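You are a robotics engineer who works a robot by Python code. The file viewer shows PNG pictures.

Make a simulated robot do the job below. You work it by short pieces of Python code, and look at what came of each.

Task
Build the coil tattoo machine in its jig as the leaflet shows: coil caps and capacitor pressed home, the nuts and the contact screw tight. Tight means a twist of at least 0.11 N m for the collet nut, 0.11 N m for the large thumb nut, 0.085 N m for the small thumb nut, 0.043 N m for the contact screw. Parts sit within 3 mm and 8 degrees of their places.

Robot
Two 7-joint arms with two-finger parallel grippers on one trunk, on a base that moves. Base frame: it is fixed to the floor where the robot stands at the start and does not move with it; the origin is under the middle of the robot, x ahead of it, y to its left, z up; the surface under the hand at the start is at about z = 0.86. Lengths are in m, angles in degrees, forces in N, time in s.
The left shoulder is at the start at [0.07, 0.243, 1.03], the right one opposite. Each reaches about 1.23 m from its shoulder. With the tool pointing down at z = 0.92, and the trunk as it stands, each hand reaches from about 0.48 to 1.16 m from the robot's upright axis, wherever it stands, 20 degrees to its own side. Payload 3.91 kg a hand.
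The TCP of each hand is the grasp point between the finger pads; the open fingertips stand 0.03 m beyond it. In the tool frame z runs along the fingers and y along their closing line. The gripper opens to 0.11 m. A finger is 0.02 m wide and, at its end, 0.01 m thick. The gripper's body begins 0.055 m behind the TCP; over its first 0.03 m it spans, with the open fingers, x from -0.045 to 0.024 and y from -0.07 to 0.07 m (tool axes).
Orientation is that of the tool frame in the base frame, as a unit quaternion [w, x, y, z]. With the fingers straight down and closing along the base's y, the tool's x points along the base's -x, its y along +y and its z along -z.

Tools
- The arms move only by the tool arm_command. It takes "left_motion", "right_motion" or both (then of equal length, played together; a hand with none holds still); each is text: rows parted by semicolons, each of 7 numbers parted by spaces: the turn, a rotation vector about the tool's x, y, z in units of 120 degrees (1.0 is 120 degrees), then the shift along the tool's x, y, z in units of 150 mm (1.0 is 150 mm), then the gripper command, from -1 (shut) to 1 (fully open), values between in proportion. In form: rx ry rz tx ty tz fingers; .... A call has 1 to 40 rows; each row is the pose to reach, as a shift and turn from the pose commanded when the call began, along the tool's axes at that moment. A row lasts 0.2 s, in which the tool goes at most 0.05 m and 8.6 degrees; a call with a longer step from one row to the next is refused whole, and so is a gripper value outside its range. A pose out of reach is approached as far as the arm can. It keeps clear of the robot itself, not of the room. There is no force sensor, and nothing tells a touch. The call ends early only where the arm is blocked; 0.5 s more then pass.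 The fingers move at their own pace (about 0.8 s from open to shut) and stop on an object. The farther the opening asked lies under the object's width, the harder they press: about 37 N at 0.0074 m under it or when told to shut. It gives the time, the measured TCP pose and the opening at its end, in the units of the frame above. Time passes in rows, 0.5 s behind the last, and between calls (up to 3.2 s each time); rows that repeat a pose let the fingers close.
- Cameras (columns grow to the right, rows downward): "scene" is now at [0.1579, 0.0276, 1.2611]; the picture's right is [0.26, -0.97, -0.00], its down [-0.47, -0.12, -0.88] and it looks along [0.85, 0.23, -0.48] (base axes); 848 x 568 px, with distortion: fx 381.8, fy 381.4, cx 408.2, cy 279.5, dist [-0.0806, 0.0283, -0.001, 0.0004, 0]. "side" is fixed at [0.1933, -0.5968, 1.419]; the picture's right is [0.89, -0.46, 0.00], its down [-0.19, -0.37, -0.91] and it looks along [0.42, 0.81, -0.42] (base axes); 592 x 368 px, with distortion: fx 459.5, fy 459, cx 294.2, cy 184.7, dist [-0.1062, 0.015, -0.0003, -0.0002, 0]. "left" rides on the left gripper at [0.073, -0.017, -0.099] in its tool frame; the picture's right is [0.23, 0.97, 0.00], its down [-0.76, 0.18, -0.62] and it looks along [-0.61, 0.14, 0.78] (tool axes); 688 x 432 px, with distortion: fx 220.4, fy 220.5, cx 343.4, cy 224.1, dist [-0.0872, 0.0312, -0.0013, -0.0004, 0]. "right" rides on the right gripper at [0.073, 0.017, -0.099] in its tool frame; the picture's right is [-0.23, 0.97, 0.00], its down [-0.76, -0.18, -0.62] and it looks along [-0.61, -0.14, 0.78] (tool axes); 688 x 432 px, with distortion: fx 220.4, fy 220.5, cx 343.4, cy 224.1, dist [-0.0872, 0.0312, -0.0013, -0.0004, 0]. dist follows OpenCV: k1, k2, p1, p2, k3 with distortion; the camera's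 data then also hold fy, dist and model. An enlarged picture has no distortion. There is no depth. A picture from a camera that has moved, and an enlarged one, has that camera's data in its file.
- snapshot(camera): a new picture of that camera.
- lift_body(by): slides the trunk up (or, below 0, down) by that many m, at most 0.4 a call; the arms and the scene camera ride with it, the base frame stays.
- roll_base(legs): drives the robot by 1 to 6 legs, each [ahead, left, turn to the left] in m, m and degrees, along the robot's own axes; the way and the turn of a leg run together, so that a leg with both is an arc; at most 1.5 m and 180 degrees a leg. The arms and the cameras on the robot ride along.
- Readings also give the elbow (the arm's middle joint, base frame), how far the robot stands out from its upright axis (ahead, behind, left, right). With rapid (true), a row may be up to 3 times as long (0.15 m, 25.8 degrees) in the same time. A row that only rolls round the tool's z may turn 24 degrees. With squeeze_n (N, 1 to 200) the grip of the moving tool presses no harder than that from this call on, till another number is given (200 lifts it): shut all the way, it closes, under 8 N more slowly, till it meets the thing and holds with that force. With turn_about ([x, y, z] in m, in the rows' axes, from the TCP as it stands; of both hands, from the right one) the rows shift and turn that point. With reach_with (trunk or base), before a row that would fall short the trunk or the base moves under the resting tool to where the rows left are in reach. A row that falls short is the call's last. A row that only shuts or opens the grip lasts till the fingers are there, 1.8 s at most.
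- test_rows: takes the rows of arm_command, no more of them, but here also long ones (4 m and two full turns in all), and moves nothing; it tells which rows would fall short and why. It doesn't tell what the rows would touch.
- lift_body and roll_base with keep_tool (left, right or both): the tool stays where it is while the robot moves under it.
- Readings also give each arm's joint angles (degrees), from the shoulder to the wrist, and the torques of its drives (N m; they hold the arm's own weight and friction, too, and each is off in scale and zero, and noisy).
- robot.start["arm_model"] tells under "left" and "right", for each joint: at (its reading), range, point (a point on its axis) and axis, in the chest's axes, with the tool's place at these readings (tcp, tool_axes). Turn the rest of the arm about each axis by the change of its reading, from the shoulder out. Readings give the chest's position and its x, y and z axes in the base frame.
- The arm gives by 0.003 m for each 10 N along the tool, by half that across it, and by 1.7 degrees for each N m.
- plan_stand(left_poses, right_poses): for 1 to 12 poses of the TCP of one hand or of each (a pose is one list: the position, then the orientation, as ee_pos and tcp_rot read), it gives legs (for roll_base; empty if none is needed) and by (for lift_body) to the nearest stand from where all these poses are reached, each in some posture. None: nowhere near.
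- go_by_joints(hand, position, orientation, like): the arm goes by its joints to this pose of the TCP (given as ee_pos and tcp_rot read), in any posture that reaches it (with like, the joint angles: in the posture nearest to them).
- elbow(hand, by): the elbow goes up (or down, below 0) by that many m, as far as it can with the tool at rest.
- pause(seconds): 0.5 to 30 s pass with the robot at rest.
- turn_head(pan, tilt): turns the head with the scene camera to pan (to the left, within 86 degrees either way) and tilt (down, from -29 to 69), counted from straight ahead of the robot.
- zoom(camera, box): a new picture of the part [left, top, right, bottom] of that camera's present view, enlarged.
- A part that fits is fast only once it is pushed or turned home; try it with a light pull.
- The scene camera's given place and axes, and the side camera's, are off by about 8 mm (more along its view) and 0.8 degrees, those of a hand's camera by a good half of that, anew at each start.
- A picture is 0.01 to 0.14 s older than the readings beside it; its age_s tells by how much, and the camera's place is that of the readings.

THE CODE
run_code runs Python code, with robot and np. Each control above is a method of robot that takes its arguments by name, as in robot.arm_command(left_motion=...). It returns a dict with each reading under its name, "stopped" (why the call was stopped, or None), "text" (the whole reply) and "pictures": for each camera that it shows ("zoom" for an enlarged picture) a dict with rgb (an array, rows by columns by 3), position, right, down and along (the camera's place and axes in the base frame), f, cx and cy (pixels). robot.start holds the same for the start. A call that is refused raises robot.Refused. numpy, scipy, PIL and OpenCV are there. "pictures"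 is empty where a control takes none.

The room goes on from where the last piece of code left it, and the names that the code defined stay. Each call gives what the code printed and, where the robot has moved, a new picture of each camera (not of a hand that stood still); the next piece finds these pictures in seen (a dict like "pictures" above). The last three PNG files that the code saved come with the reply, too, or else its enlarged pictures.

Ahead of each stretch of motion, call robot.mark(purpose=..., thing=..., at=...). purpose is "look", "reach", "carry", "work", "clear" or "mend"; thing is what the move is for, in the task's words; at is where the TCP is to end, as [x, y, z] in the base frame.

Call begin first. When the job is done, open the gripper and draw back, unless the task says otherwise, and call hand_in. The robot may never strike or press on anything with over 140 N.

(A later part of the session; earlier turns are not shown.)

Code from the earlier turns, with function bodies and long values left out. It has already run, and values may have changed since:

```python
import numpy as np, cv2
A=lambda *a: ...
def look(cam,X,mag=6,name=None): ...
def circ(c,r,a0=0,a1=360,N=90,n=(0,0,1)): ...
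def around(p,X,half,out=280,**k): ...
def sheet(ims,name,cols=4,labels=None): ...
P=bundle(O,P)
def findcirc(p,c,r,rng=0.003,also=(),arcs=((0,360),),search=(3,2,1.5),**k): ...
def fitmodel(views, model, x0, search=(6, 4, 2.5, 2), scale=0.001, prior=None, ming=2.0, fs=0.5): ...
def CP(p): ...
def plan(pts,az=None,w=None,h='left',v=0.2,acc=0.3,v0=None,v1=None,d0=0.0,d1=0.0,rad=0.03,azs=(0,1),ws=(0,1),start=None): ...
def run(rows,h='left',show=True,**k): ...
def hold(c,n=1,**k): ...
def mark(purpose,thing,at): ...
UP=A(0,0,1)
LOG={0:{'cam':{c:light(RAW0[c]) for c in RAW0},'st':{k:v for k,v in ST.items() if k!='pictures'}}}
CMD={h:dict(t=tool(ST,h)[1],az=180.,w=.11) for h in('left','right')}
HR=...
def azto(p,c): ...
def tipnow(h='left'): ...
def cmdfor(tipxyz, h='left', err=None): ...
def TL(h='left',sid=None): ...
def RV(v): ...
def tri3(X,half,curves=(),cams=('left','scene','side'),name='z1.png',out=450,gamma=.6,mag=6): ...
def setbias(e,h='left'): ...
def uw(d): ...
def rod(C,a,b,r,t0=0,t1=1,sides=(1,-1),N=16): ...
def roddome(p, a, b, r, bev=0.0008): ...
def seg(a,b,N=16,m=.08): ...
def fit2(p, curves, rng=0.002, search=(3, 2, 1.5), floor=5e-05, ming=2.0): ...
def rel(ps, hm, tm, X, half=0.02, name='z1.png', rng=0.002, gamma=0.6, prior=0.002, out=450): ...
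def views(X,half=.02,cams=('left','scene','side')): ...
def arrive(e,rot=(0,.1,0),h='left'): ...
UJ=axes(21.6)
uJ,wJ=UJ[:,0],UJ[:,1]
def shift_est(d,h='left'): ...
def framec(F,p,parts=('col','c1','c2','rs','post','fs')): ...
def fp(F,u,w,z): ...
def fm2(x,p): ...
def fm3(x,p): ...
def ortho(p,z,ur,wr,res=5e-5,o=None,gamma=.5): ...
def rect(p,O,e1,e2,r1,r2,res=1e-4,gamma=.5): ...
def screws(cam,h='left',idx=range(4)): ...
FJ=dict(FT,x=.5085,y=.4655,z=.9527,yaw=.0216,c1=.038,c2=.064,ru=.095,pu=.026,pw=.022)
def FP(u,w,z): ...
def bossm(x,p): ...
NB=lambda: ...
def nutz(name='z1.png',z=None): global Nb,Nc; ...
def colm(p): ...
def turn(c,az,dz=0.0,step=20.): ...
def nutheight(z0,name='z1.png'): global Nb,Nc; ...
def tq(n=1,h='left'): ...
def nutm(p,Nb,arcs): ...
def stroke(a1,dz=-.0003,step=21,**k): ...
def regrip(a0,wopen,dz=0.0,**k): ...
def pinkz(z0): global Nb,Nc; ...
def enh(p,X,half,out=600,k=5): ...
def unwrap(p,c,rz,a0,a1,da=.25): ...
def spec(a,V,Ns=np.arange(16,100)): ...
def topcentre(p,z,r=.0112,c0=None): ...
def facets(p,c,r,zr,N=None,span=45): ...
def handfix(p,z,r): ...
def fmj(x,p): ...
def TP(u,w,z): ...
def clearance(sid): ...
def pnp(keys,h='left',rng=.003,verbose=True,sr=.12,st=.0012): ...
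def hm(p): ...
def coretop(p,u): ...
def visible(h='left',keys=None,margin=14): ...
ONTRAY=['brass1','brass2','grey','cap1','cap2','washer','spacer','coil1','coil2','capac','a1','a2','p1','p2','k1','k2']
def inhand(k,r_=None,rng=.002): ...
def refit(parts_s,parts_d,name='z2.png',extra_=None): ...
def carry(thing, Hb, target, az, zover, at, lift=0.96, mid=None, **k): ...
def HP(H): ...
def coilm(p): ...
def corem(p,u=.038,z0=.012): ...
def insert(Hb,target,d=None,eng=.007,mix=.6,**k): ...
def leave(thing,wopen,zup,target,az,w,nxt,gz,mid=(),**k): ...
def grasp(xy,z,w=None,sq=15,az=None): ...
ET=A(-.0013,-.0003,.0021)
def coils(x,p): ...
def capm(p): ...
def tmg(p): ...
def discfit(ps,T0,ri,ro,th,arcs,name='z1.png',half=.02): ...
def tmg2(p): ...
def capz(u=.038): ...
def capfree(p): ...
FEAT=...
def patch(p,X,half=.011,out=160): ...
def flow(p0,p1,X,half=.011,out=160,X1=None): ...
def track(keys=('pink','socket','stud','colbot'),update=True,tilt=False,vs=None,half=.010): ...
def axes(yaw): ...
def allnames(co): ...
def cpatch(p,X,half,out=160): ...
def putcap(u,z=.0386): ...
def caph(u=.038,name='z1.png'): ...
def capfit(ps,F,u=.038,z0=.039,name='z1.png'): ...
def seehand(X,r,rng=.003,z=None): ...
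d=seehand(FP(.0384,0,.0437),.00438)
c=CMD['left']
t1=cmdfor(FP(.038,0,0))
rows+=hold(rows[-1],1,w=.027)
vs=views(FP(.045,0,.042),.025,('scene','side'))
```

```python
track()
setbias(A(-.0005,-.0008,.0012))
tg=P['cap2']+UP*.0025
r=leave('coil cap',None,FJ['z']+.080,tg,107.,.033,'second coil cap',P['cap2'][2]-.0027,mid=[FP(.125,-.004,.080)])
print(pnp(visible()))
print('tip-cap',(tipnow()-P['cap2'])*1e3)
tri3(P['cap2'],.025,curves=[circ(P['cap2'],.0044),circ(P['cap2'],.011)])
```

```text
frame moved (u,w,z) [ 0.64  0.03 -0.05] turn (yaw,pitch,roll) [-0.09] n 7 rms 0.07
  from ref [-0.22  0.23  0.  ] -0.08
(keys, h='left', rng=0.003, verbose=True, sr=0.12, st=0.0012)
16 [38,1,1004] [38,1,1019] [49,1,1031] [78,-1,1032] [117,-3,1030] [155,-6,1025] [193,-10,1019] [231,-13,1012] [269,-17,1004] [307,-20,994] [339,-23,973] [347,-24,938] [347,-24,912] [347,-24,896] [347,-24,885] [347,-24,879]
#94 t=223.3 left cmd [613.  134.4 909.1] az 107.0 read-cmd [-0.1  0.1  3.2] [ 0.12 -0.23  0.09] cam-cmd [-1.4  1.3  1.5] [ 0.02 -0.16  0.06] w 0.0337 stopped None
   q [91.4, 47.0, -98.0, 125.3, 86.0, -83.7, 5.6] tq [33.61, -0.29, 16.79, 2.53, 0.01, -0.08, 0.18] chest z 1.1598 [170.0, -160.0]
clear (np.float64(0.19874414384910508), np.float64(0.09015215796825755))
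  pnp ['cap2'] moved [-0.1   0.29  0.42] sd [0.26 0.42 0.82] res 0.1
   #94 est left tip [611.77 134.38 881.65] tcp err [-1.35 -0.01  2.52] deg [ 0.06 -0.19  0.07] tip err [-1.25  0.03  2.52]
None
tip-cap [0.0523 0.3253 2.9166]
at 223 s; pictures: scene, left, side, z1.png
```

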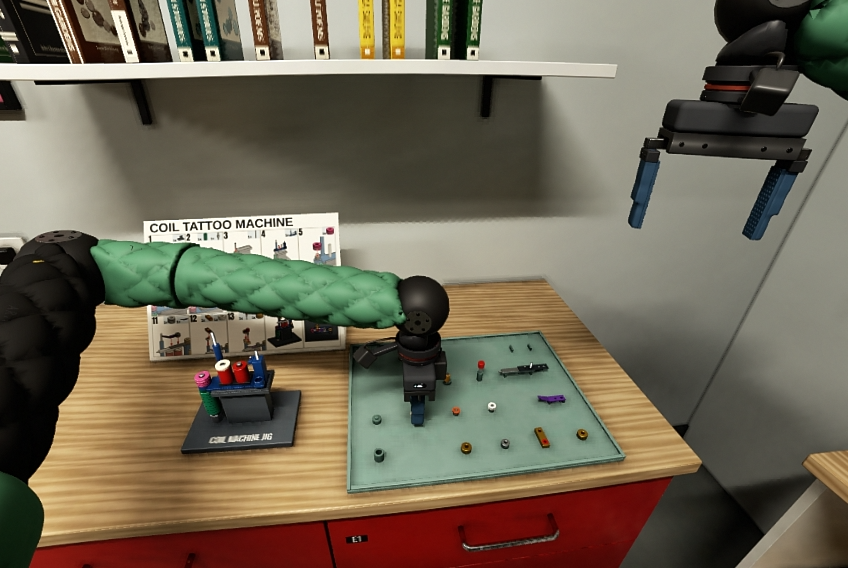

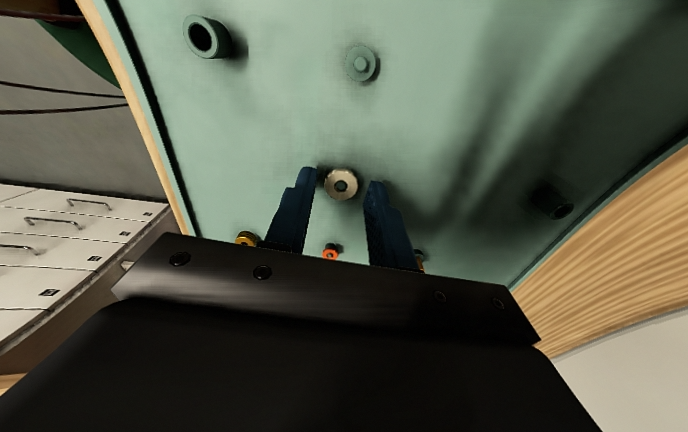

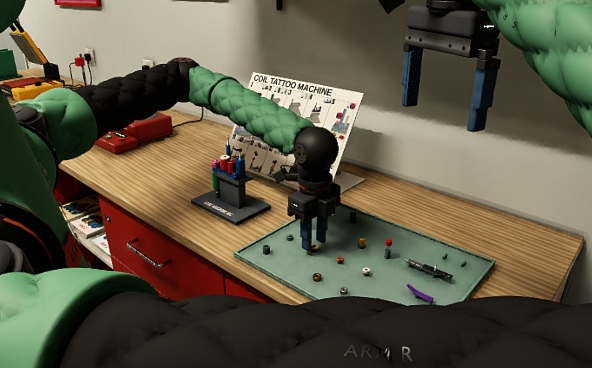

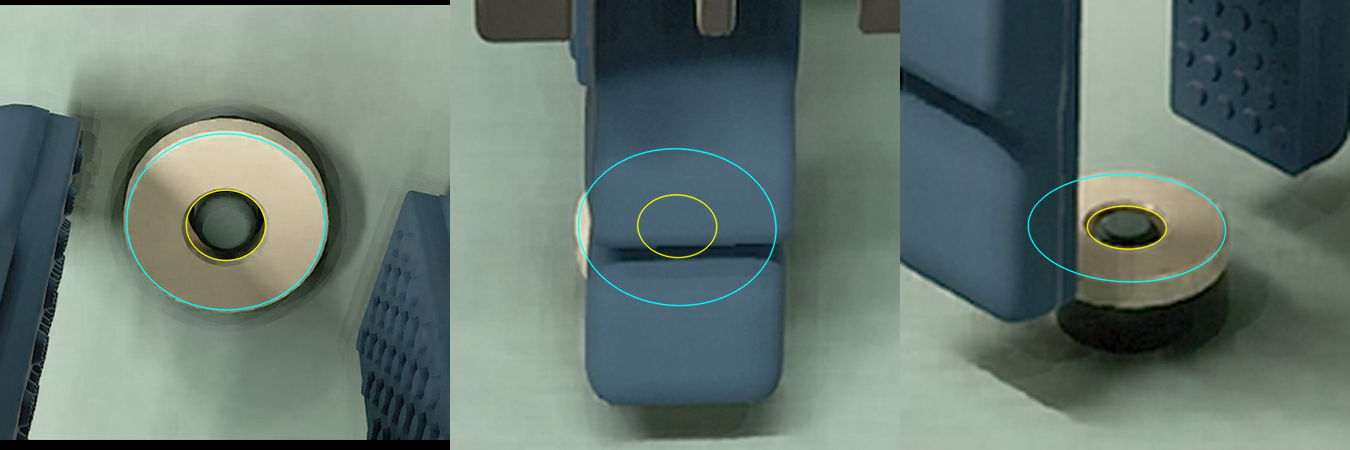

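```python
r=grasp(P['cap2'][:2],P['cap2'][2]-.0028,sq=15)
HK=inhand('cap2',4.38); HKb=HK+A(0,0,.0035); ONTRAY.remove('cap2')
r=carry('second coil cap',HKb,FP(.064,0,.0465),107.,.076,FP(.064,0,.040))
p=look('left',HP(HK)); c,rf,e,E=findcirc(p,HP(HK),.00438,.002); HK=(c-TL()[1])@TL()[0]; HKb=HK+A(0,0,.0035); print(HK,rf,e)
tri3(FP(.064,0,.045),.022,curves=[circ(HP(HK),.0044),circ(FP(.064,0,FJ['zc']),.003)],out=500)
```

```text
#95 t=225.4 left cmd [613.  134.  903.4] az 107.0 read-cmd [-0.5 -0.8  2.9] [ 0.09 -0.07 -0.01] cam-cmd [-0.8 -0.1  2.1] [ 0.06  0.02 -0.02] w 0.022 stopped None
   q [91.4, 46.8, -98.9, 125.1, 85.8, -83.0, 5.6] tq [33.87, -0.13, 16.1, 2.35, -0.14, -0.08, 0.26] chest z 1.1604 [170.0, -160.0]
in hand cap2 [-0.06  0.12 27.2 ] 4.45 0.24
15 [348,-24,879] [348,-24,890] [348,-24,910] [341,-23,941] [313,-19,968] [279,-14,986] [243,-9,1001] [207,-4,1015] [169,0,1026] [130,1,1030] [96,1,1029] [75,1,1026] [67,1,1017] [65,1,1005] [65,1,999]
#96 t=229.3 left cmd [ 532.   406.4 1029.2] az 107.0 read-cmd [-1.7 -0.7 -0.3] [ 0.09 -0.07 -0.01] cam-cmd [-2.8 -1.  -0. ] [ 0.08 -0.03 -0.03] w 0.022 stopped None
   q [99.3, 81.5, -91.4, 133.2, 96.0, -94.6, -21.0] tq [15.98, -5.06, 15.41, 0.27, -0.1, -0.19, 0.19] chest z 1.1606 [150.0, -190.0]
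[-0.      0.0002  0.0272] 0.004394577211475673 0.31824237737219896
at 229 s; pictures: scene, left, side, z1.png
```

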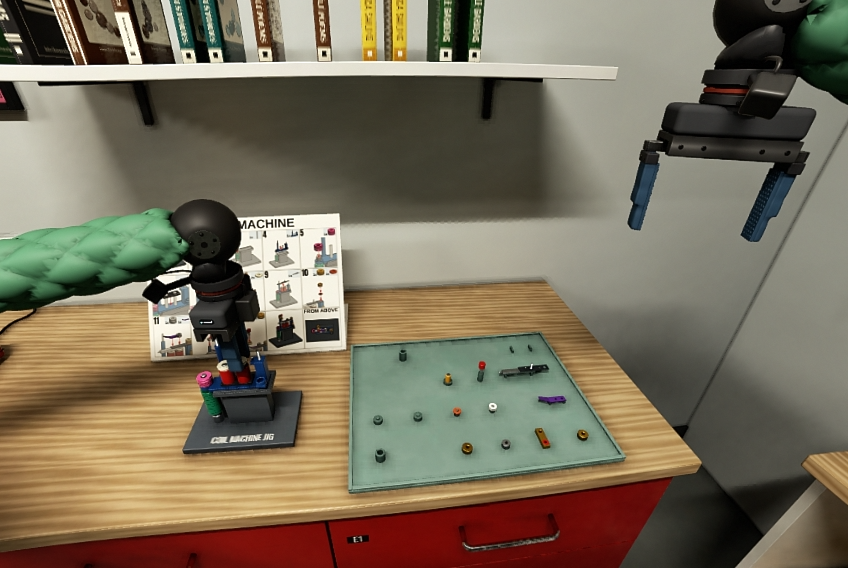

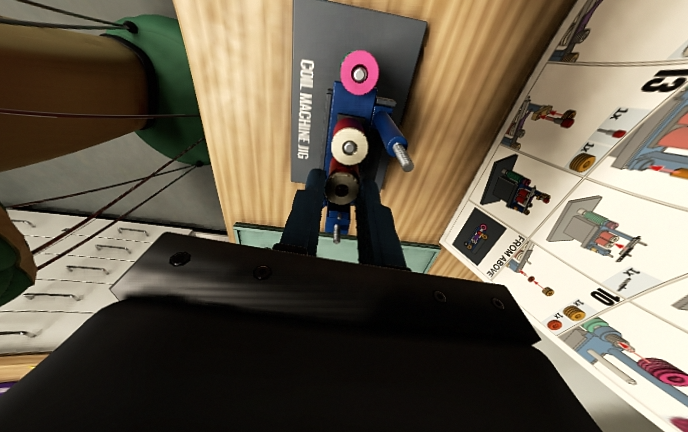

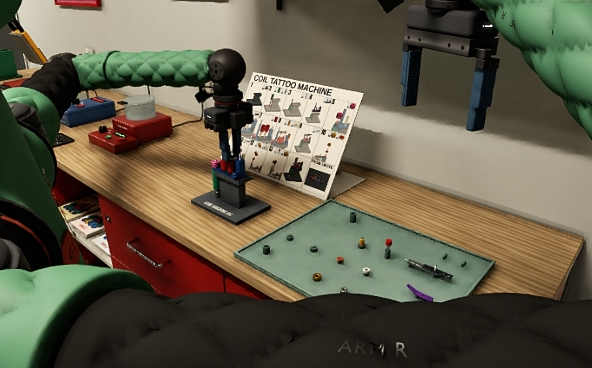

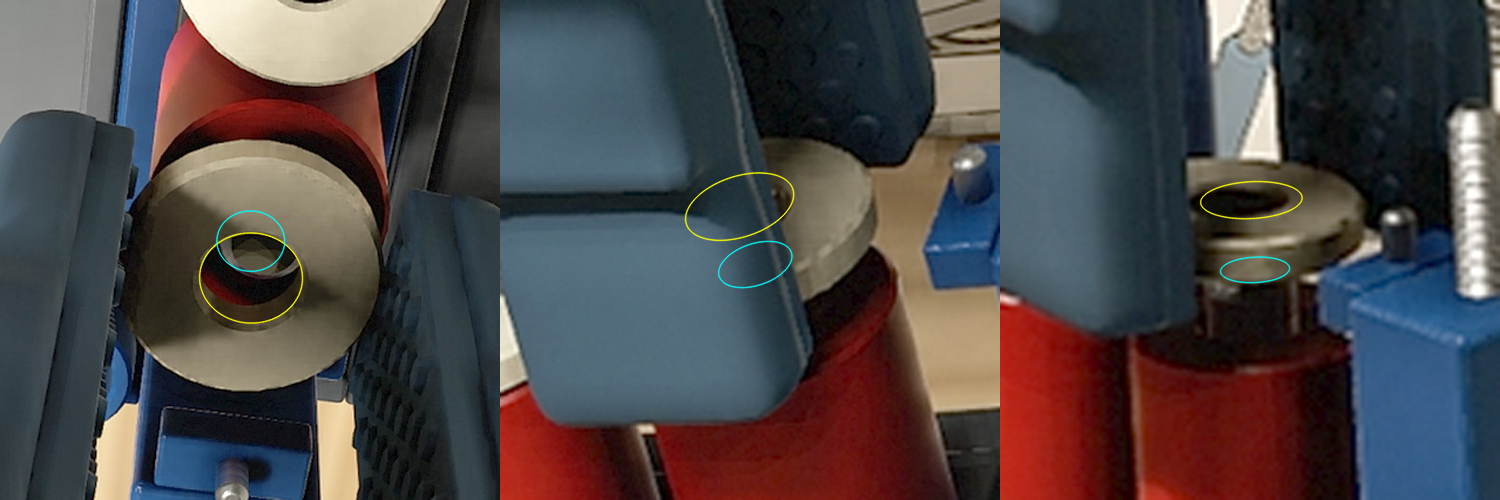

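```python
ZCAP=.03895
def capm2(p):
    T=HP(HK); B=HP(HKb); az=azto(p,T)
    if p['cam']=='left': return [circ(T,.00438,az-70,az+70,N=20),circ(T+UP*.0003,.011,az+115,az+245,24),circ(B+UP*.0003,.011,az-60,az+60,24)]
    if p['cam']=='scene': return [circ(T+UP*.0003,.011,az+95,az+145,14),circ(B+UP*.0003,.011,az+35,az+80,16)]
    return [circ(T,.00438,N=30),circ(T+UP*.0003,.011,az+130,az+215,20),circ(B+UP*.0003,.011,az-25,az+45,24)]
def tmg3(p):
    T=FP(.038,0,ZCAP+.0035); az=azto(p,T)
    if p['cam']=='left': return [circ(T,.00438,N=30),circ(T+UP*.0003,.011,az+115,az+245,24),circ(FP(.038,0,ZCAP)+UP*.0003,.011,az-60,az+60,24)]
    return framec(FJ,p,('rs',))+roddome(p,None,FP(.095,0,FJ['rz']),.0025)+(rod(CP(p),FP(.064,0,.0395),FP(.064,0,.0425),.004,N=6) if p['cam']=='side' else [])
d=rel(views(FP(.06,0,.045),.04),capm2,tmg3,FP(.062,0,.045),.04,rng=.003,gamma=.6,prior=.002,out=520)
print('cap bottom',uw(HP(HKb)+d-FP(.064,0,0)))
```

```text
left: held [ 0.01 -0.05] rms 0.59 inl 0.42 fixed [1.18 0.34] rms 0.49 inl 0.51 resid [-0.72 -0.39] sd [0.16 0.12]
  scene: held [-0.57  1.32] rms 0.40 inl 0.61 fixed [0.53 2.88] rms 0.32 inl 0.72 resid [ 0.1 -0.7] sd [0.11 0.12]
  side: held [-1.06  0.14] rms 0.40 inl 0.57 fixed [-0.3   0.98] rms 0.36 inl 0.66 resid [0.27 0.63] sd [0.22 0.16]
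  rel (u,w,z) [-0.79 -0.55  1.54] sd [0.09 0.13 0.12]
cap bottom [-0.81 -0.47 48.04]
at 229 s; pictures: z1.png
```

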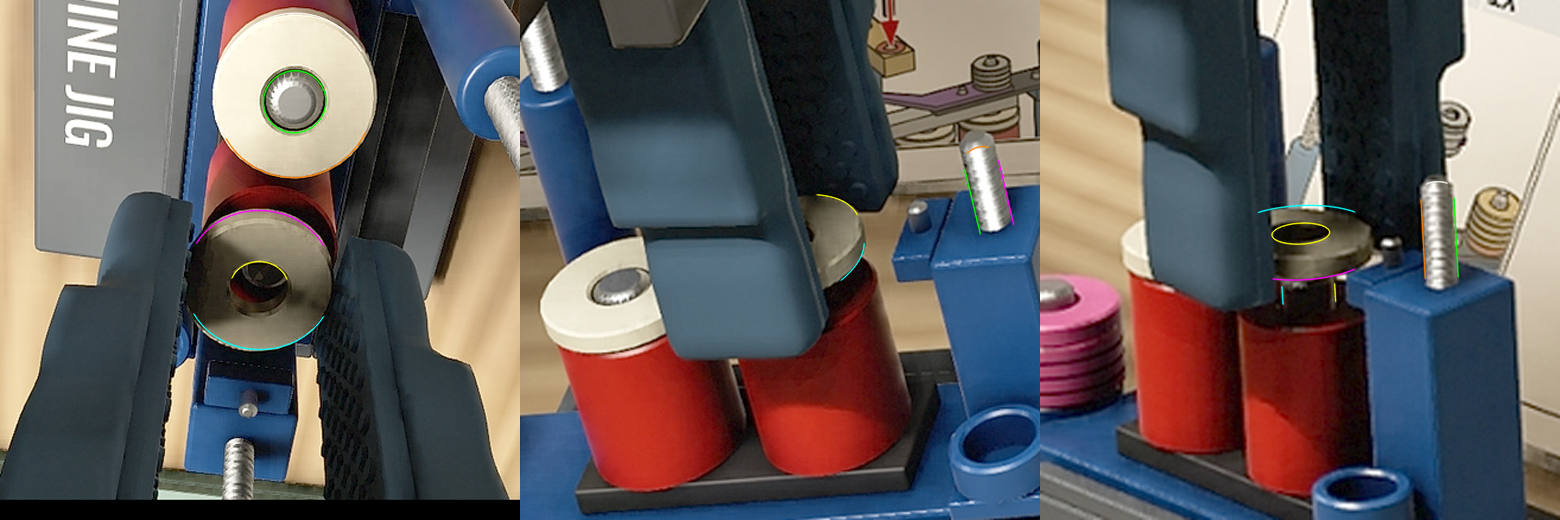

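```python
BIAS={'scene':A(.00005,.0003),'side':A(-.00025,.0001)}
def rel2(ps,hm,tm,X,half,rng=.003,prior=.002,out=500,name='z1.png',floor=.00012):
    N=np.eye(3)/prior**2; b=np.zeros(3); ims=[]; L=[]
    for c,p in ps.items():
        hc=hm(p)
        if not hc: continue
        f=fit2(p,hc,rng); tc=tm(p) if tm else None; cv=list(f['cv'])
        if tc: g=fit2(p,tc,rng); x0=g['x']; C=f['C']+g['C']; cv+=list(g['cv'])
        else: g=None; x0=BIAS[c]; C=f['C']
        C=C+np.eye(2)*floor**2; B=np.asarray(f['B']); B=B if B.shape==(2,3) else B.T; W=np.linalg.inv(C)
        N+=B.T@W@B; b+=B.T@W@(f['x']-x0); L.append((c,f,g,B,x0)); ims.append(around(p,X,half,out,gamma=.6,curves=cv))
    d=np.linalg.solve(N,b)
    for c,f,g,B,x0 in L: print('  ',c,'held',(f['x']*1e3).round(2),'rms %.2f inl %.2f'%(f['rms'],f['inl']),'fixed',(x0*1e3).round(2),'' if g is None else 'rms %.2f inl %.2f'%(g['rms'],g['inl']),'resid',((f['x']-x0-B@d)*1e3).round(2))
    print('   rel',uw(d),'sd',(np.sqrt(np.diag(UJ.T@np.linalg.inv(N)@UJ))*1e3).round(2)); sheet(ims,name); return d
track()
tmg4=lambda p: tmg3(p) if p['cam']=='left' else None
d=rel2(views(FP(.06,0,.045),.04),capm2,tmg4,FP(.056,0,.045),.03)
print('cap bottom',uw(HP(HKb)+d-FP(.064,0,0)))
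```

```text
frame moved (u,w,z) [ 0.06 -0.09  0.03] turn (yaw,pitch,roll) [0.03] n 6 rms 0.03
  from ref [-0.16  0.14  0.  ] -0.05
   left held [-0.02 -0.05] rms 0.54 inl 0.46 fixed [1.29 0.28] rms 0.51 inl 0.49 resid [0.08 0.04]
   scene held [-0.54  1.34] rms 0.43 inl 0.57 fixed [0.05 0.3 ]  resid [-0.    0.16]
   side held [-1.44  0.28] rms 0.46 inl 0.51 fixed [-0.25  0.1 ]  resid [ 0.05 -0.14]
   rel [-0.24 -1.44  0.04] sd [0.12 0.15 0.14]
cap bottom [-0.32 -1.27 46.54]
at 229 s; pictures: z1.png
```

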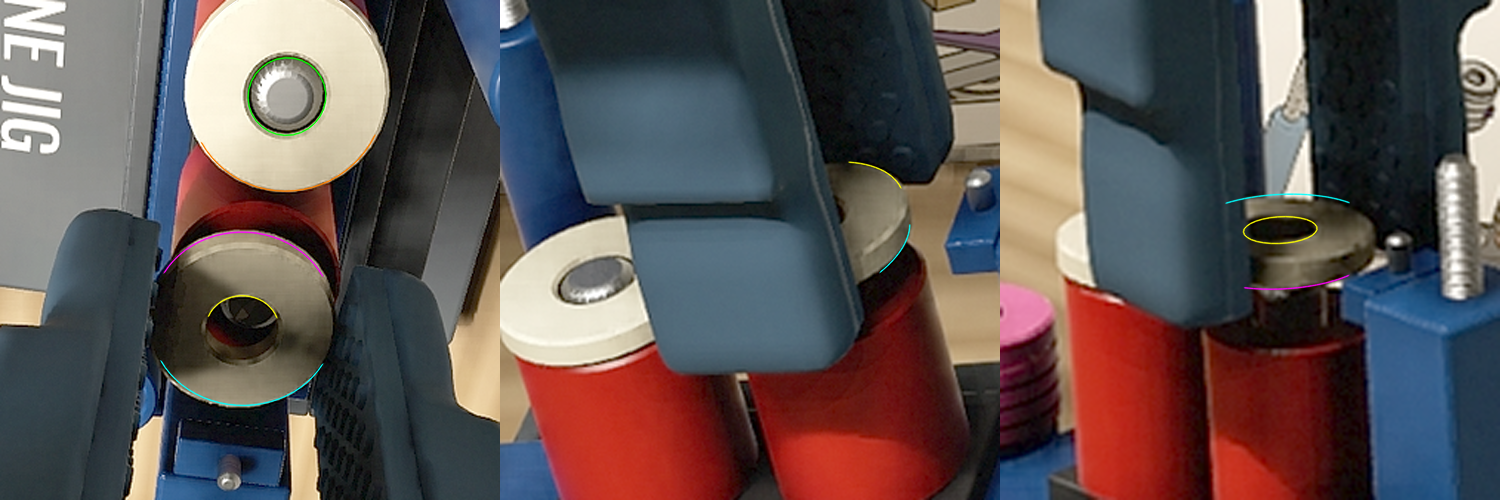

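```python
r=insert(HKb,FP(.064,0,.0402),d=d,v=.015)
d=rel2(views(FP(.06,0,.045),.04),capm2,tmg4,FP(.056,0,.042),.03)
print('cap bottom',uw(HP(HKb)+d-FP(.064,0,0)))
```

```text
#97 t=230.8 left cmd [ 533.3  406.6 1022.8] az 107.0 read-cmd [-2.3 -0.6  2. ] [ 0.09 -0.07 -0.01] cam-cmd [-2.8  0.2  2.5] [-0.02  0.05  0.  ] w 0.022 stopped None
   q [98.8, 81.5, -91.6, 133.1, 95.4, -94.2, -21.1] tq [16.18, -5.28, 14.8, 0.86, -0.02, -0.09, 0.17] chest z 1.1606 [150.0, -190.0]
   left held [-0.08 -0.17] rms 0.50 inl 0.50 fixed [-0.03 -0.62] rms 0.41 inl 0.60 resid [-0.17 -0.08]
   scene held [-0.54 -0.88] rms 0.36 inl 0.64 fixed [0.05 0.3 ]  resid [-0.08  0.06]
   side held [ 0.05 -1.52] rms 0.37 inl 0.57 fixed [-0.25  0.1 ]  resid [ 0.49 -0.12]
   rel [-0.27  0.1   1.52] sd [0.11 0.14 0.13]
cap bottom [-0.27  0.1  41.72]
at 231 s; pictures: scene, left, side, z1.png
```

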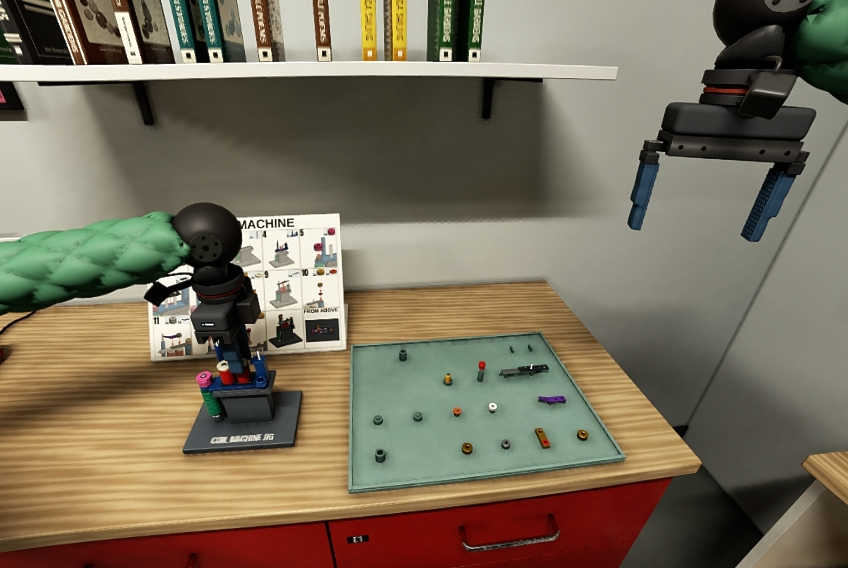

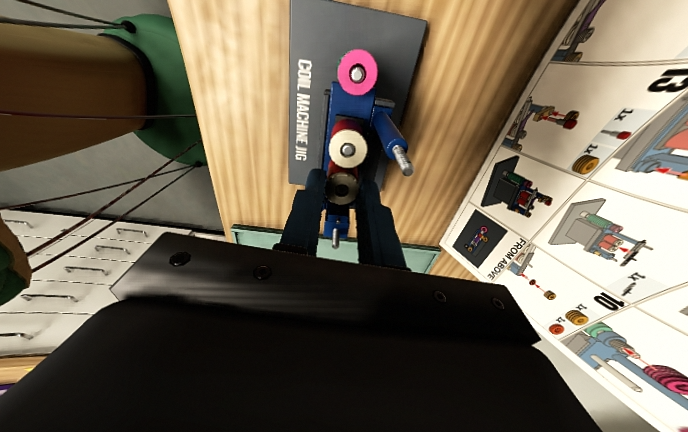

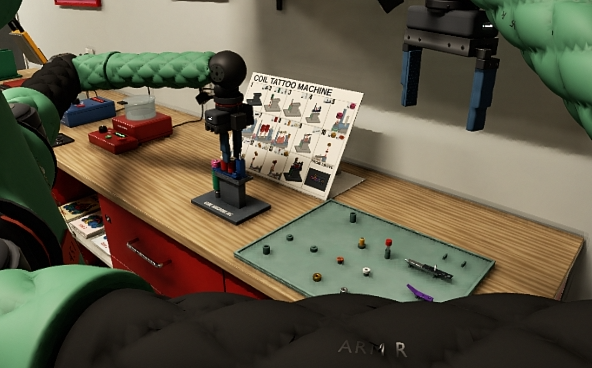

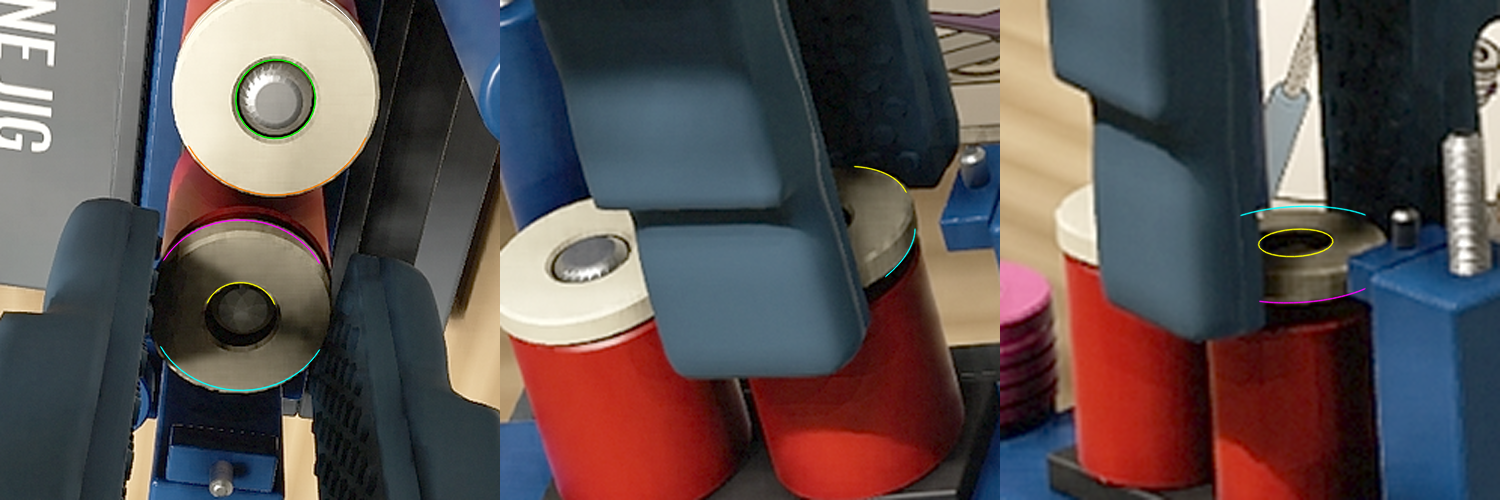

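```python
shift_est(d); c=CMD['left']; xy=c['t'][:2]+uJ[:2]*.0002; Z_=lambda z: A(xy[0],xy[1],z)
mark('work','second coil cap',Z_(1.026))
rows=hold(dict(c,t=Z_(c['t'][2]-.0013)),2); rows+=hold(rows[-1],1,w=.028); rows+=plan([Z_(1.0285)],start=rows[-1],v=.03,acc=.2); rows+=hold(rows[-1],1,w=.0105)
rows+=plan([Z_(1.017)],start=rows[-1],v=.015,acc=.1); rows+=hold(rows[-1],1)
rows+=plan([Z_(1.0295)],start=rows[-1],v=.025,acc=.15); rows+=hold(rows[-1],1,w=.024)
r=run(rows)
track()
tri3(FP(.052,0,.042),.028,cams=('scene','side'),name='z2.png',out=700)
tri3(FP(.052,0,.042),.028,cams=('left',),name='z3.png',out=700)
```

```text
#98 t=235.8 left cmd [ 533.4  406.4 1029.5] az 107.0 read-cmd [0.6 0.4 2.9] [-0.23 -0.12 -0.01] cam-cmd [-0.7  0.3  1.1] [-0.29 -0.28 -0.14] w 0.0233 stopped None
   q [98.5, 81.5, -90.4, 132.7, 96.0, -94.6, -21.5] tq [16.29, -4.63, 15.16, -0.24, -0.15, -0.04, 0.14] chest z 1.1605 [150.0, -190.0]
frame moved (u,w,z) [-0.43  0.95 -0.04] turn (yaw,pitch,roll) [0.15] n 5 rms 0.04
  from ref [-0.59  1.09  0.  ] 0.11
at 236 s; pictures: scene, left, side, z2.png, z3.png
```

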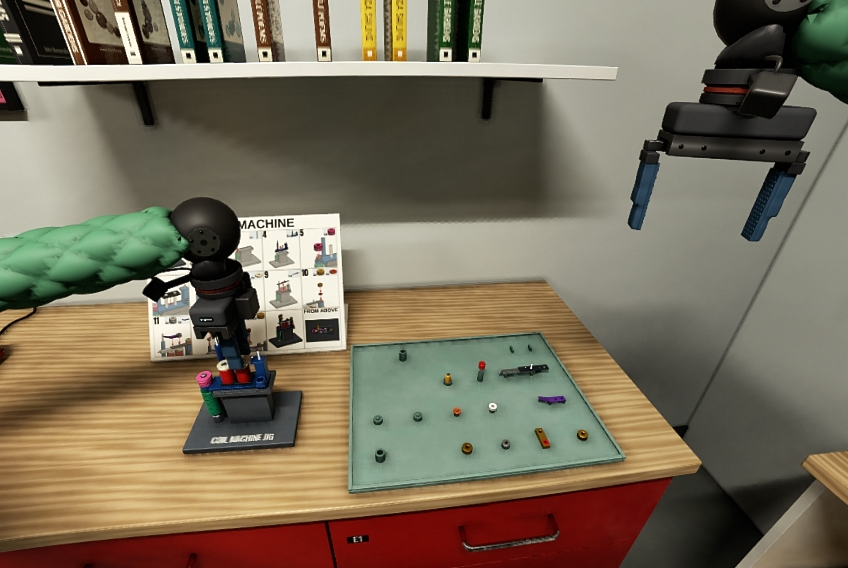

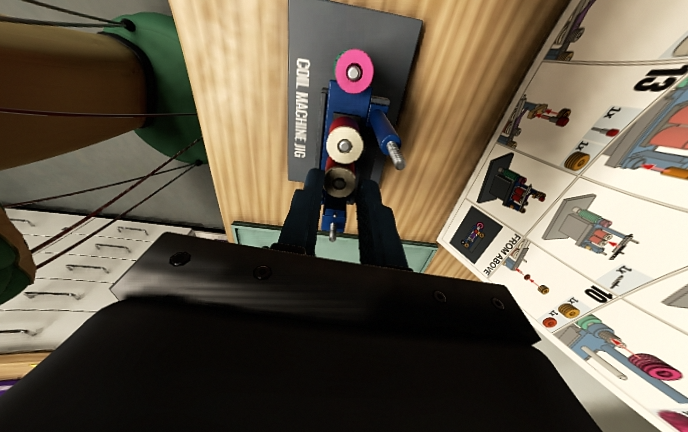

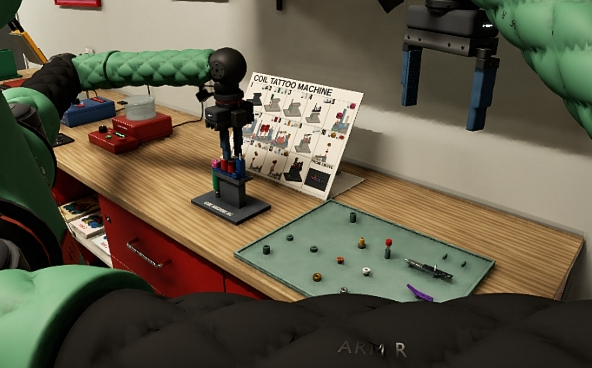

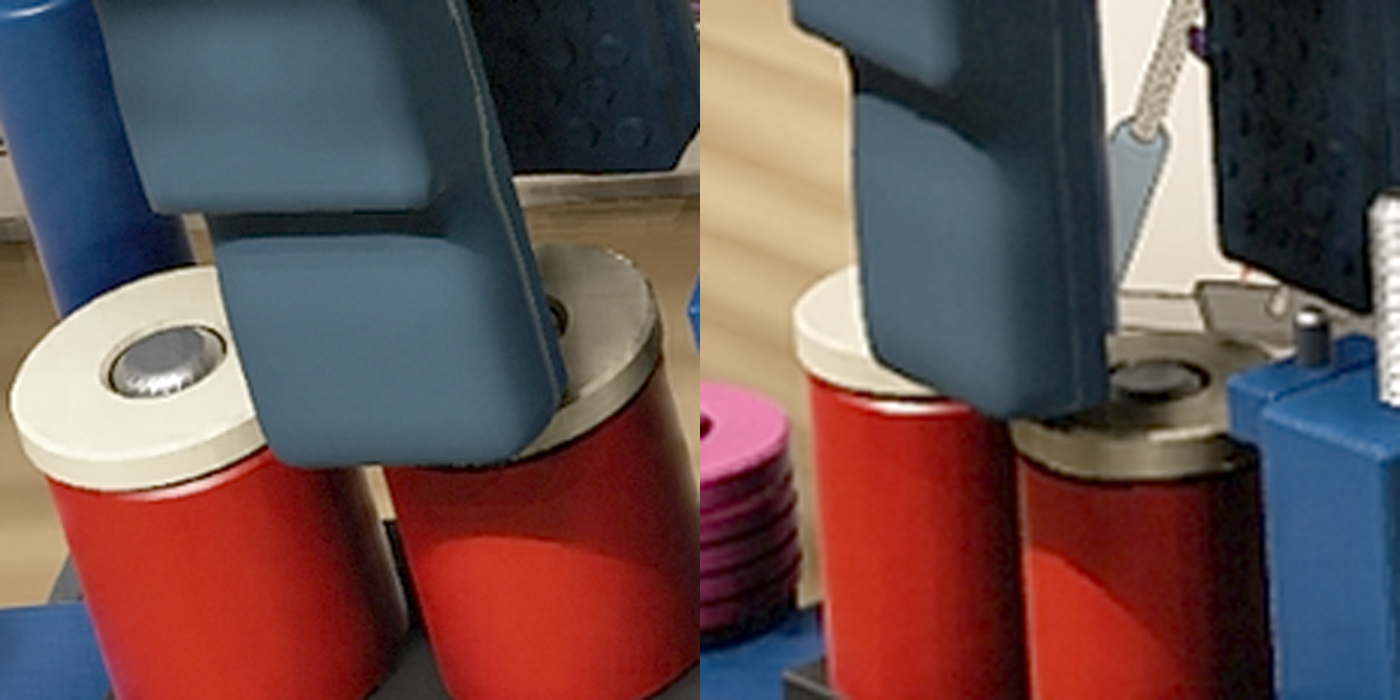

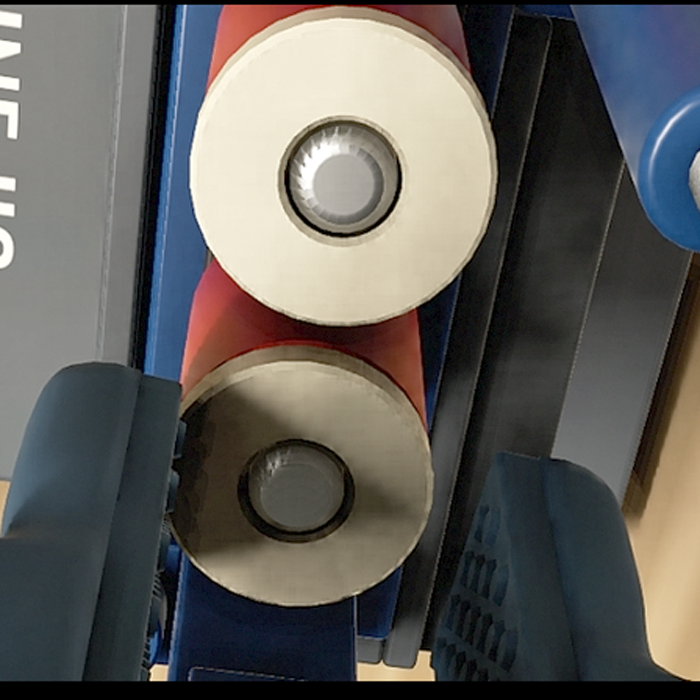

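```python
setbias(A(0,.0003,.0012))
AZU=FJ['yaw']*1e3+180; print(P['capac'],HR['capac'])
xh=A(np.cos(np.radians(AZU)),np.sin(np.radians(AZU)),0)
tg=P['capac']+xh*.003+UP*.001
r=leave('coil cap',None,FJ['z']+.080,tg,AZU,.024,'capacitor',P['capac'][2]-.010,mid=[FP(.125,0,.080)])
print(visible()); pnp(visible())
print('tip-capac',(tipnow()-P['capac'])*1e3)
tri3(P['capac']-UP*.008,.022,curves=[circ(P['capac'],.005)])
track()
tri3(FP(.06,0,.025),.06,cams=('scene','side'),name='z2.png',out=800)
```

```text
[0.7119 0.0986 0.8894] (3.79, None)
20 [65,2,1005] [65,2,1020] [77,2,1031] [106,2,1032] [141,5,1030] [171,9,1027] [197,14,1024] [223,18,1021] [247,23,1018] [271,27,1015] [296,32,1012] [321,36,1009] [348,41,1006] [378,46,999] [409,52,981] [417,53,947] [417,53,921] [417,53,906] [417,53,894] [417,53,888]
#99 t=240.7 left cmd [710.4  97.7 918.3] az 201.6 read-cmd [0.2 2.  0.6] [ 0.25 -0.07 -0.12] cam-cmd [0.4 1.1 1.2] [ 0.32 -0.03 -0.28] w 0.0233 stopped None
   q [93.9, 39.5, -100.0, 111.6, 89.4, -81.9, 93.4] tq [38.88, -0.23, 18.11, 1.91, -0.05, -0.06, 0.18] chest z 1.1624 [260.0, -80.0]
clear (np.float64(0.16763288905783674), np.float64(0.11714049330197289))
['washer', 'capac', 'a1', 'a2']
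  pnp ['washer', 'capac', 'a1', 'a2'] moved [ 0.94  1.63 -0.49] sd [0.17 0.19 0.27] res 24.4
   #99 est left tip [710.11  99.26 889.95] tcp err [-0.31  1.33  1.61] deg [ 0.35 -0.05 -1.24] tip err [-0.28  1.51  1.61]
tip-capac [-1.7723  0.7088  0.5091]
frame moved (u,w,z) [0.03 0.25 0.09] turn (yaw,pitch,roll) [-0.39] n 4 rms 0.05
  from ref [-0.56  1.34  0.  ] -0.28
at 241 s; pictures: scene, left, side, z1.png, z2.png
```

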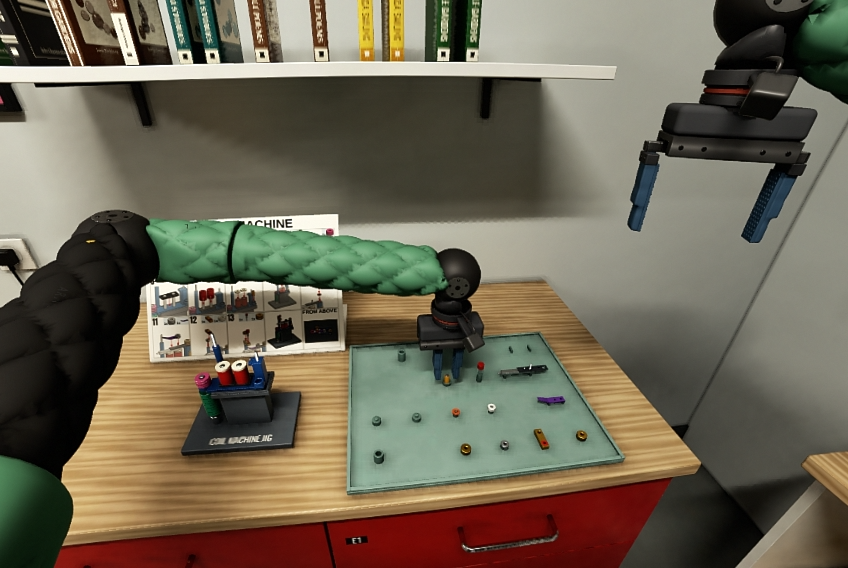

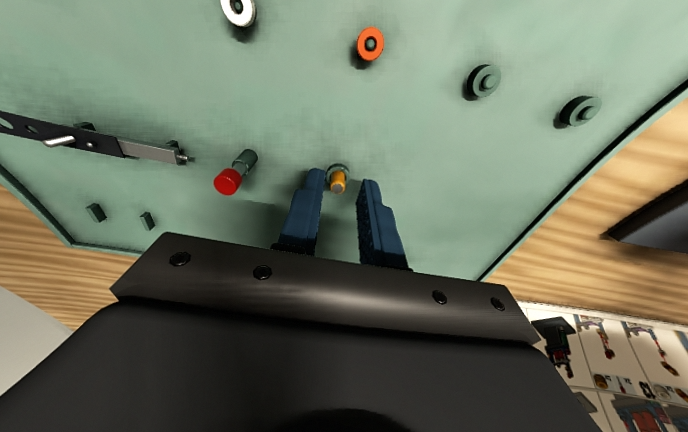

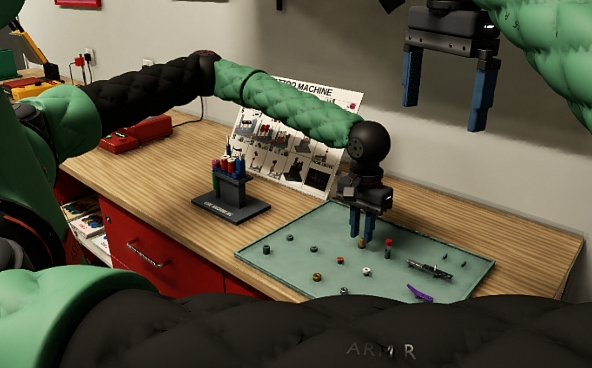

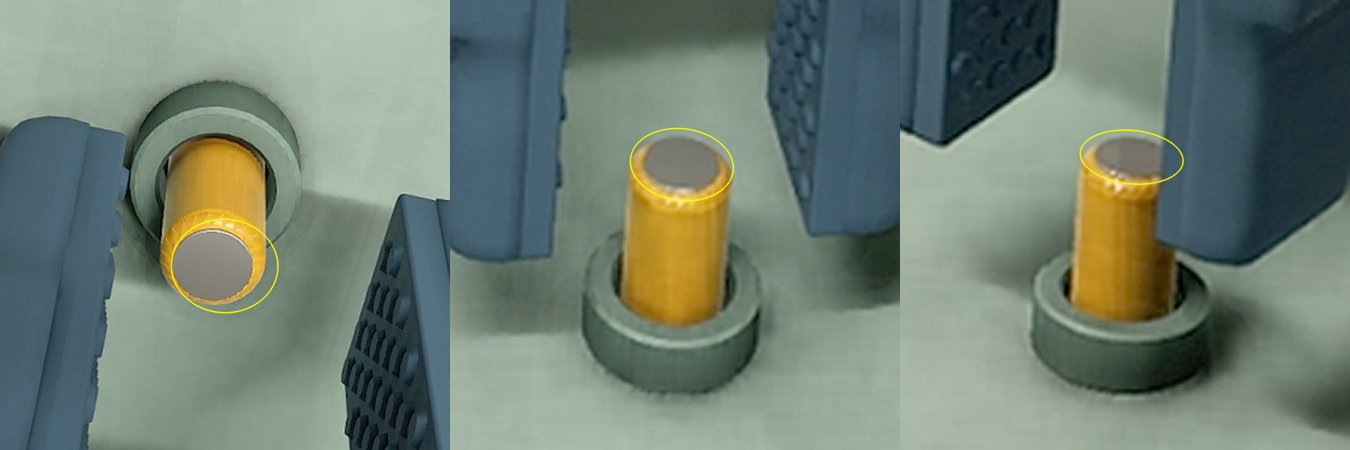

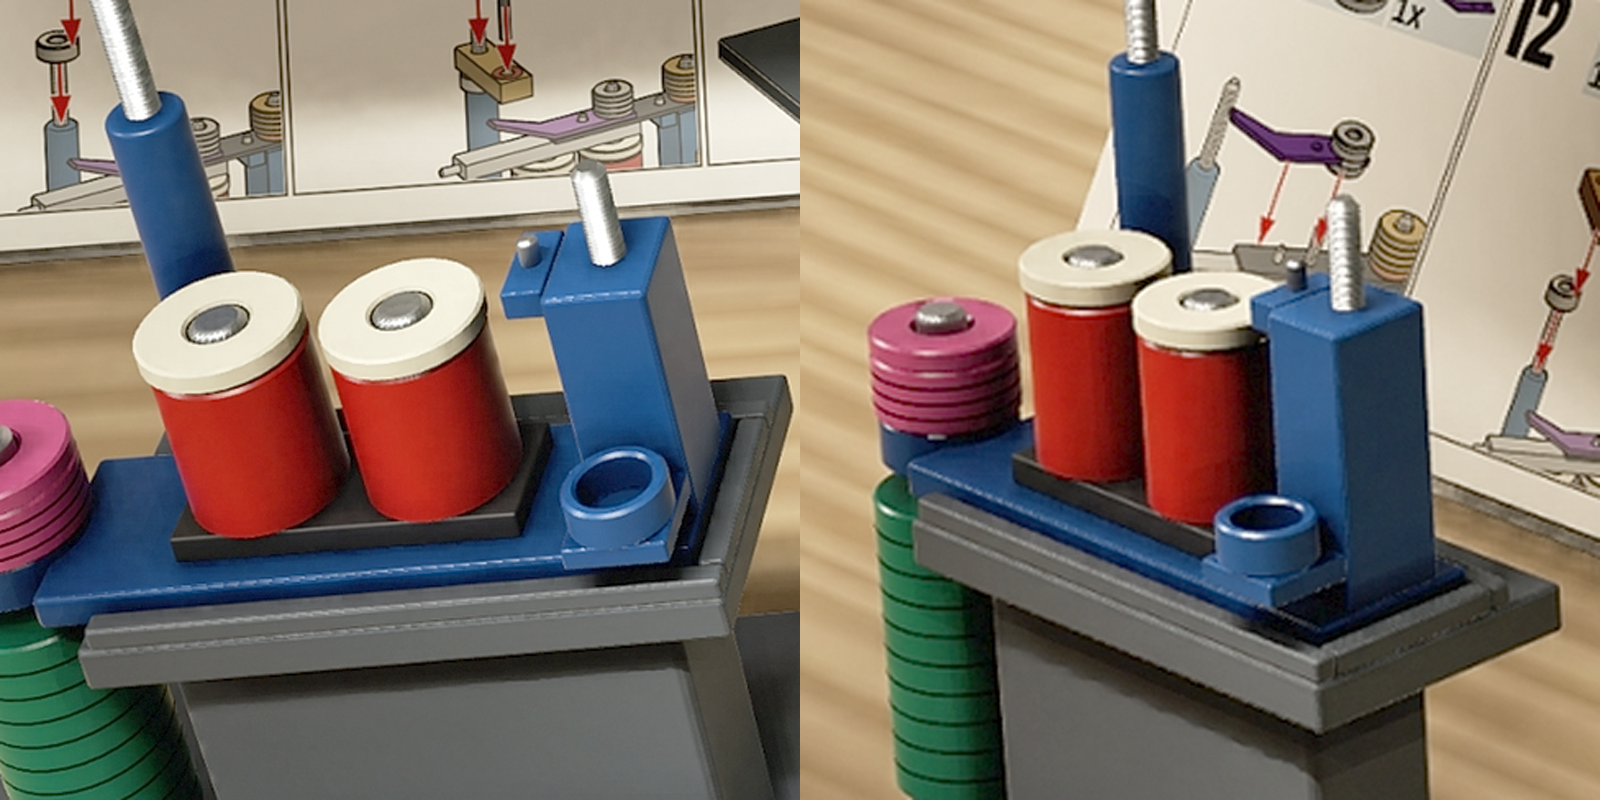

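```python
arrive(ET); setbias(A(0.0,.0015,.0012)); pnp(['washer','capac'])
print('tip-capac',(tipnow()-P['capac'])*1e3, 'in tool',((P['capac']-TL()[1])@TL()[0]*1e3).round(2))
vj={k:look(k,FP(.05,0,.035),mag=5) for k in ('scene','side')}
track(vs=vj,update=False,tilt=True)
# caps + socket + studs together
def mm(x,p):
    F=dict(FJ,x=x[0],y=x[1],yaw=x[2]); out=[]
    for u,z in((.038,x[3]),(.064,x[4])):
        B=fp(F,u,0,z); T=B+UP*.0035; az=azto(p,T)
        out+=[circ(T,.00438,az-100,az+100,N=20),circ(B+UP*.0003,.011,az-60,az+(60 if p['cam']=='scene' else 10),20)]
        if u<.05 or p['cam']=='scene': out+=[circ(T+UP*.0003,.011,az+125,az+235,20)]
    S=fp(F,x[5],x[6],x[7]); az=azto(p,S); out+=[circ(S-UP*.0002,x[8],az-80,az+80,N=24),circ(S-UP*.0004,x[8],az+100,az+260,N=24)]
    out+=framec(F,p,('rs','post'))
    return out
x,e=fitmodel(list(vj.values()),mm,[FJ['x'],FJ['y'],FJ['yaw'],ZCAP,ZCAP,.0943,-.0175,.0227,.0055],search=(4,3,2,1.5),prior=[.001,.001,.001,.001,.001,.001,.001,.001,.0005])
print((x*1e3).round(2),e, (FJ['x']*1e3,FJ['y']*1e3,FJ['yaw']*1e3))
ex=lambda p:[seg(FP(.012,w_,.0055),FP(.105,w_,.0055)) for w_ in(-.015,-.018)]
sheet([around(p,FP(.065,0,.025),.048,800,curves=mm(x,p)+ex(p),gamma=.6) for p in vj.values()],'z1.png')
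```

```text
pnp ['washer', 'capac'] moved [-0.72  0.97  0.03] sd [0.12 0.13 0.28] res 0.2
   #99 est left tip [709.75 100.37 889.56] tcp err [-0.67  2.47  1.23] deg [ 0.29 -0.03 -0.23] tip err [-0.65  2.62  1.23]
tip-capac [-2.1406  1.8188  0.1283] in tool [-1.33 -2.47 30.12]
frame moved (u,w,z) [0.02 0.04 0.23] turn (yaw,pitch,roll) [-0.1   0.12  0.02] n 4 rms 0.03
[507.54 466.04  21.64  39.25  39.25  94.49 -17.58  22.55   5.46] [(0.26, 0.99), (0.22, 0.99)] (np.float64(508.6779700122225), np.float64(466.48276972270554), np.float64(21.183016196543182))
at 241 s; pictures: z1.png
```

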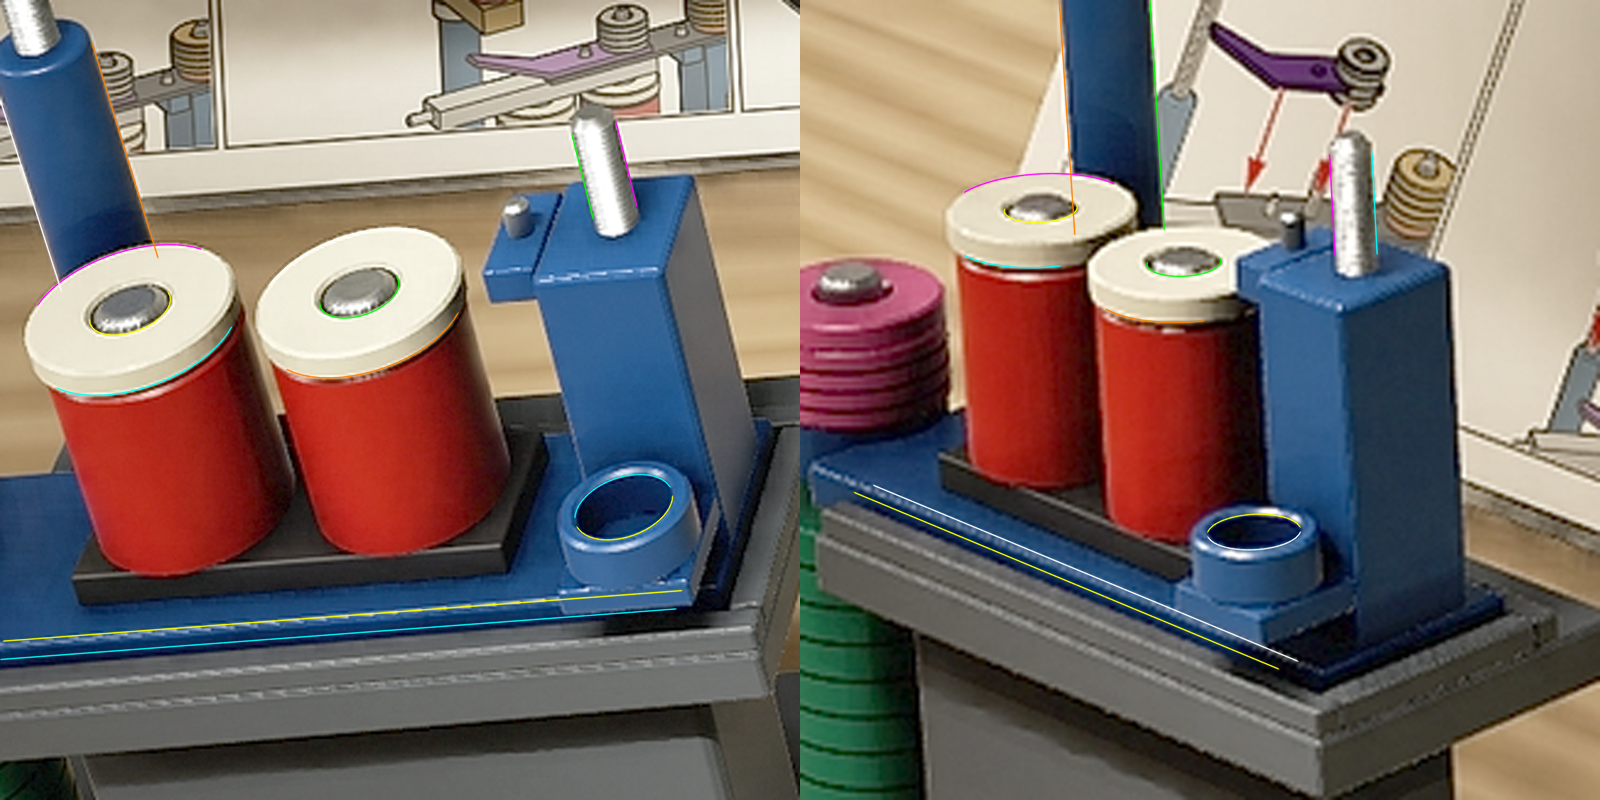

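```python
SOCK=(.0944,-.0176); FREF=dict(FJ); REF=dict(vj)
FEAT.update(cap1=(.038,0,.042),cap2=(.064,0,.042))
g=P['capac']+xh*.003
r=grasp(g[:2],P['capac'][2]-.010,sq=15)
HC=inhand('capac'); HCb=HC+A(0,0,.0218)
def cpm(p):
    T=HP(HC); B=HP(HCb); az=azto(p,T)
    return [circ(T,.00379,N=24)]+rod(CP(p),B+UP*.002,B+UP*.011,.005,N=8)
tri3(P['capac']-UP*.008,.022,curves=[circ(HP(HC),.0038),circ(HP(HCb),.005)])
```

```text
#100 t=243.0 left cmd [709.7  94.8 908.2] az 201.6 read-cmd [-2.3  2.2  0.8] [ 0.    0.   -0.01] cam-cmd [-1.8  0.7  1. ] [ 0.04 -0.02 -0.17] w 0.0088 stopped None
   q [93.1, 39.1, -100.1, 111.5, 88.8, -81.4, 93.7] tq [39.82, -0.2, 17.96, 2.14, -0.1, 0.04, 0.25] chest z 1.1624 [260.0, -80.0]
in hand capac [-4.22 -0.01 20.01] 3.88 0.29
at 243 s; pictures: scene, left, side, z1.png
```

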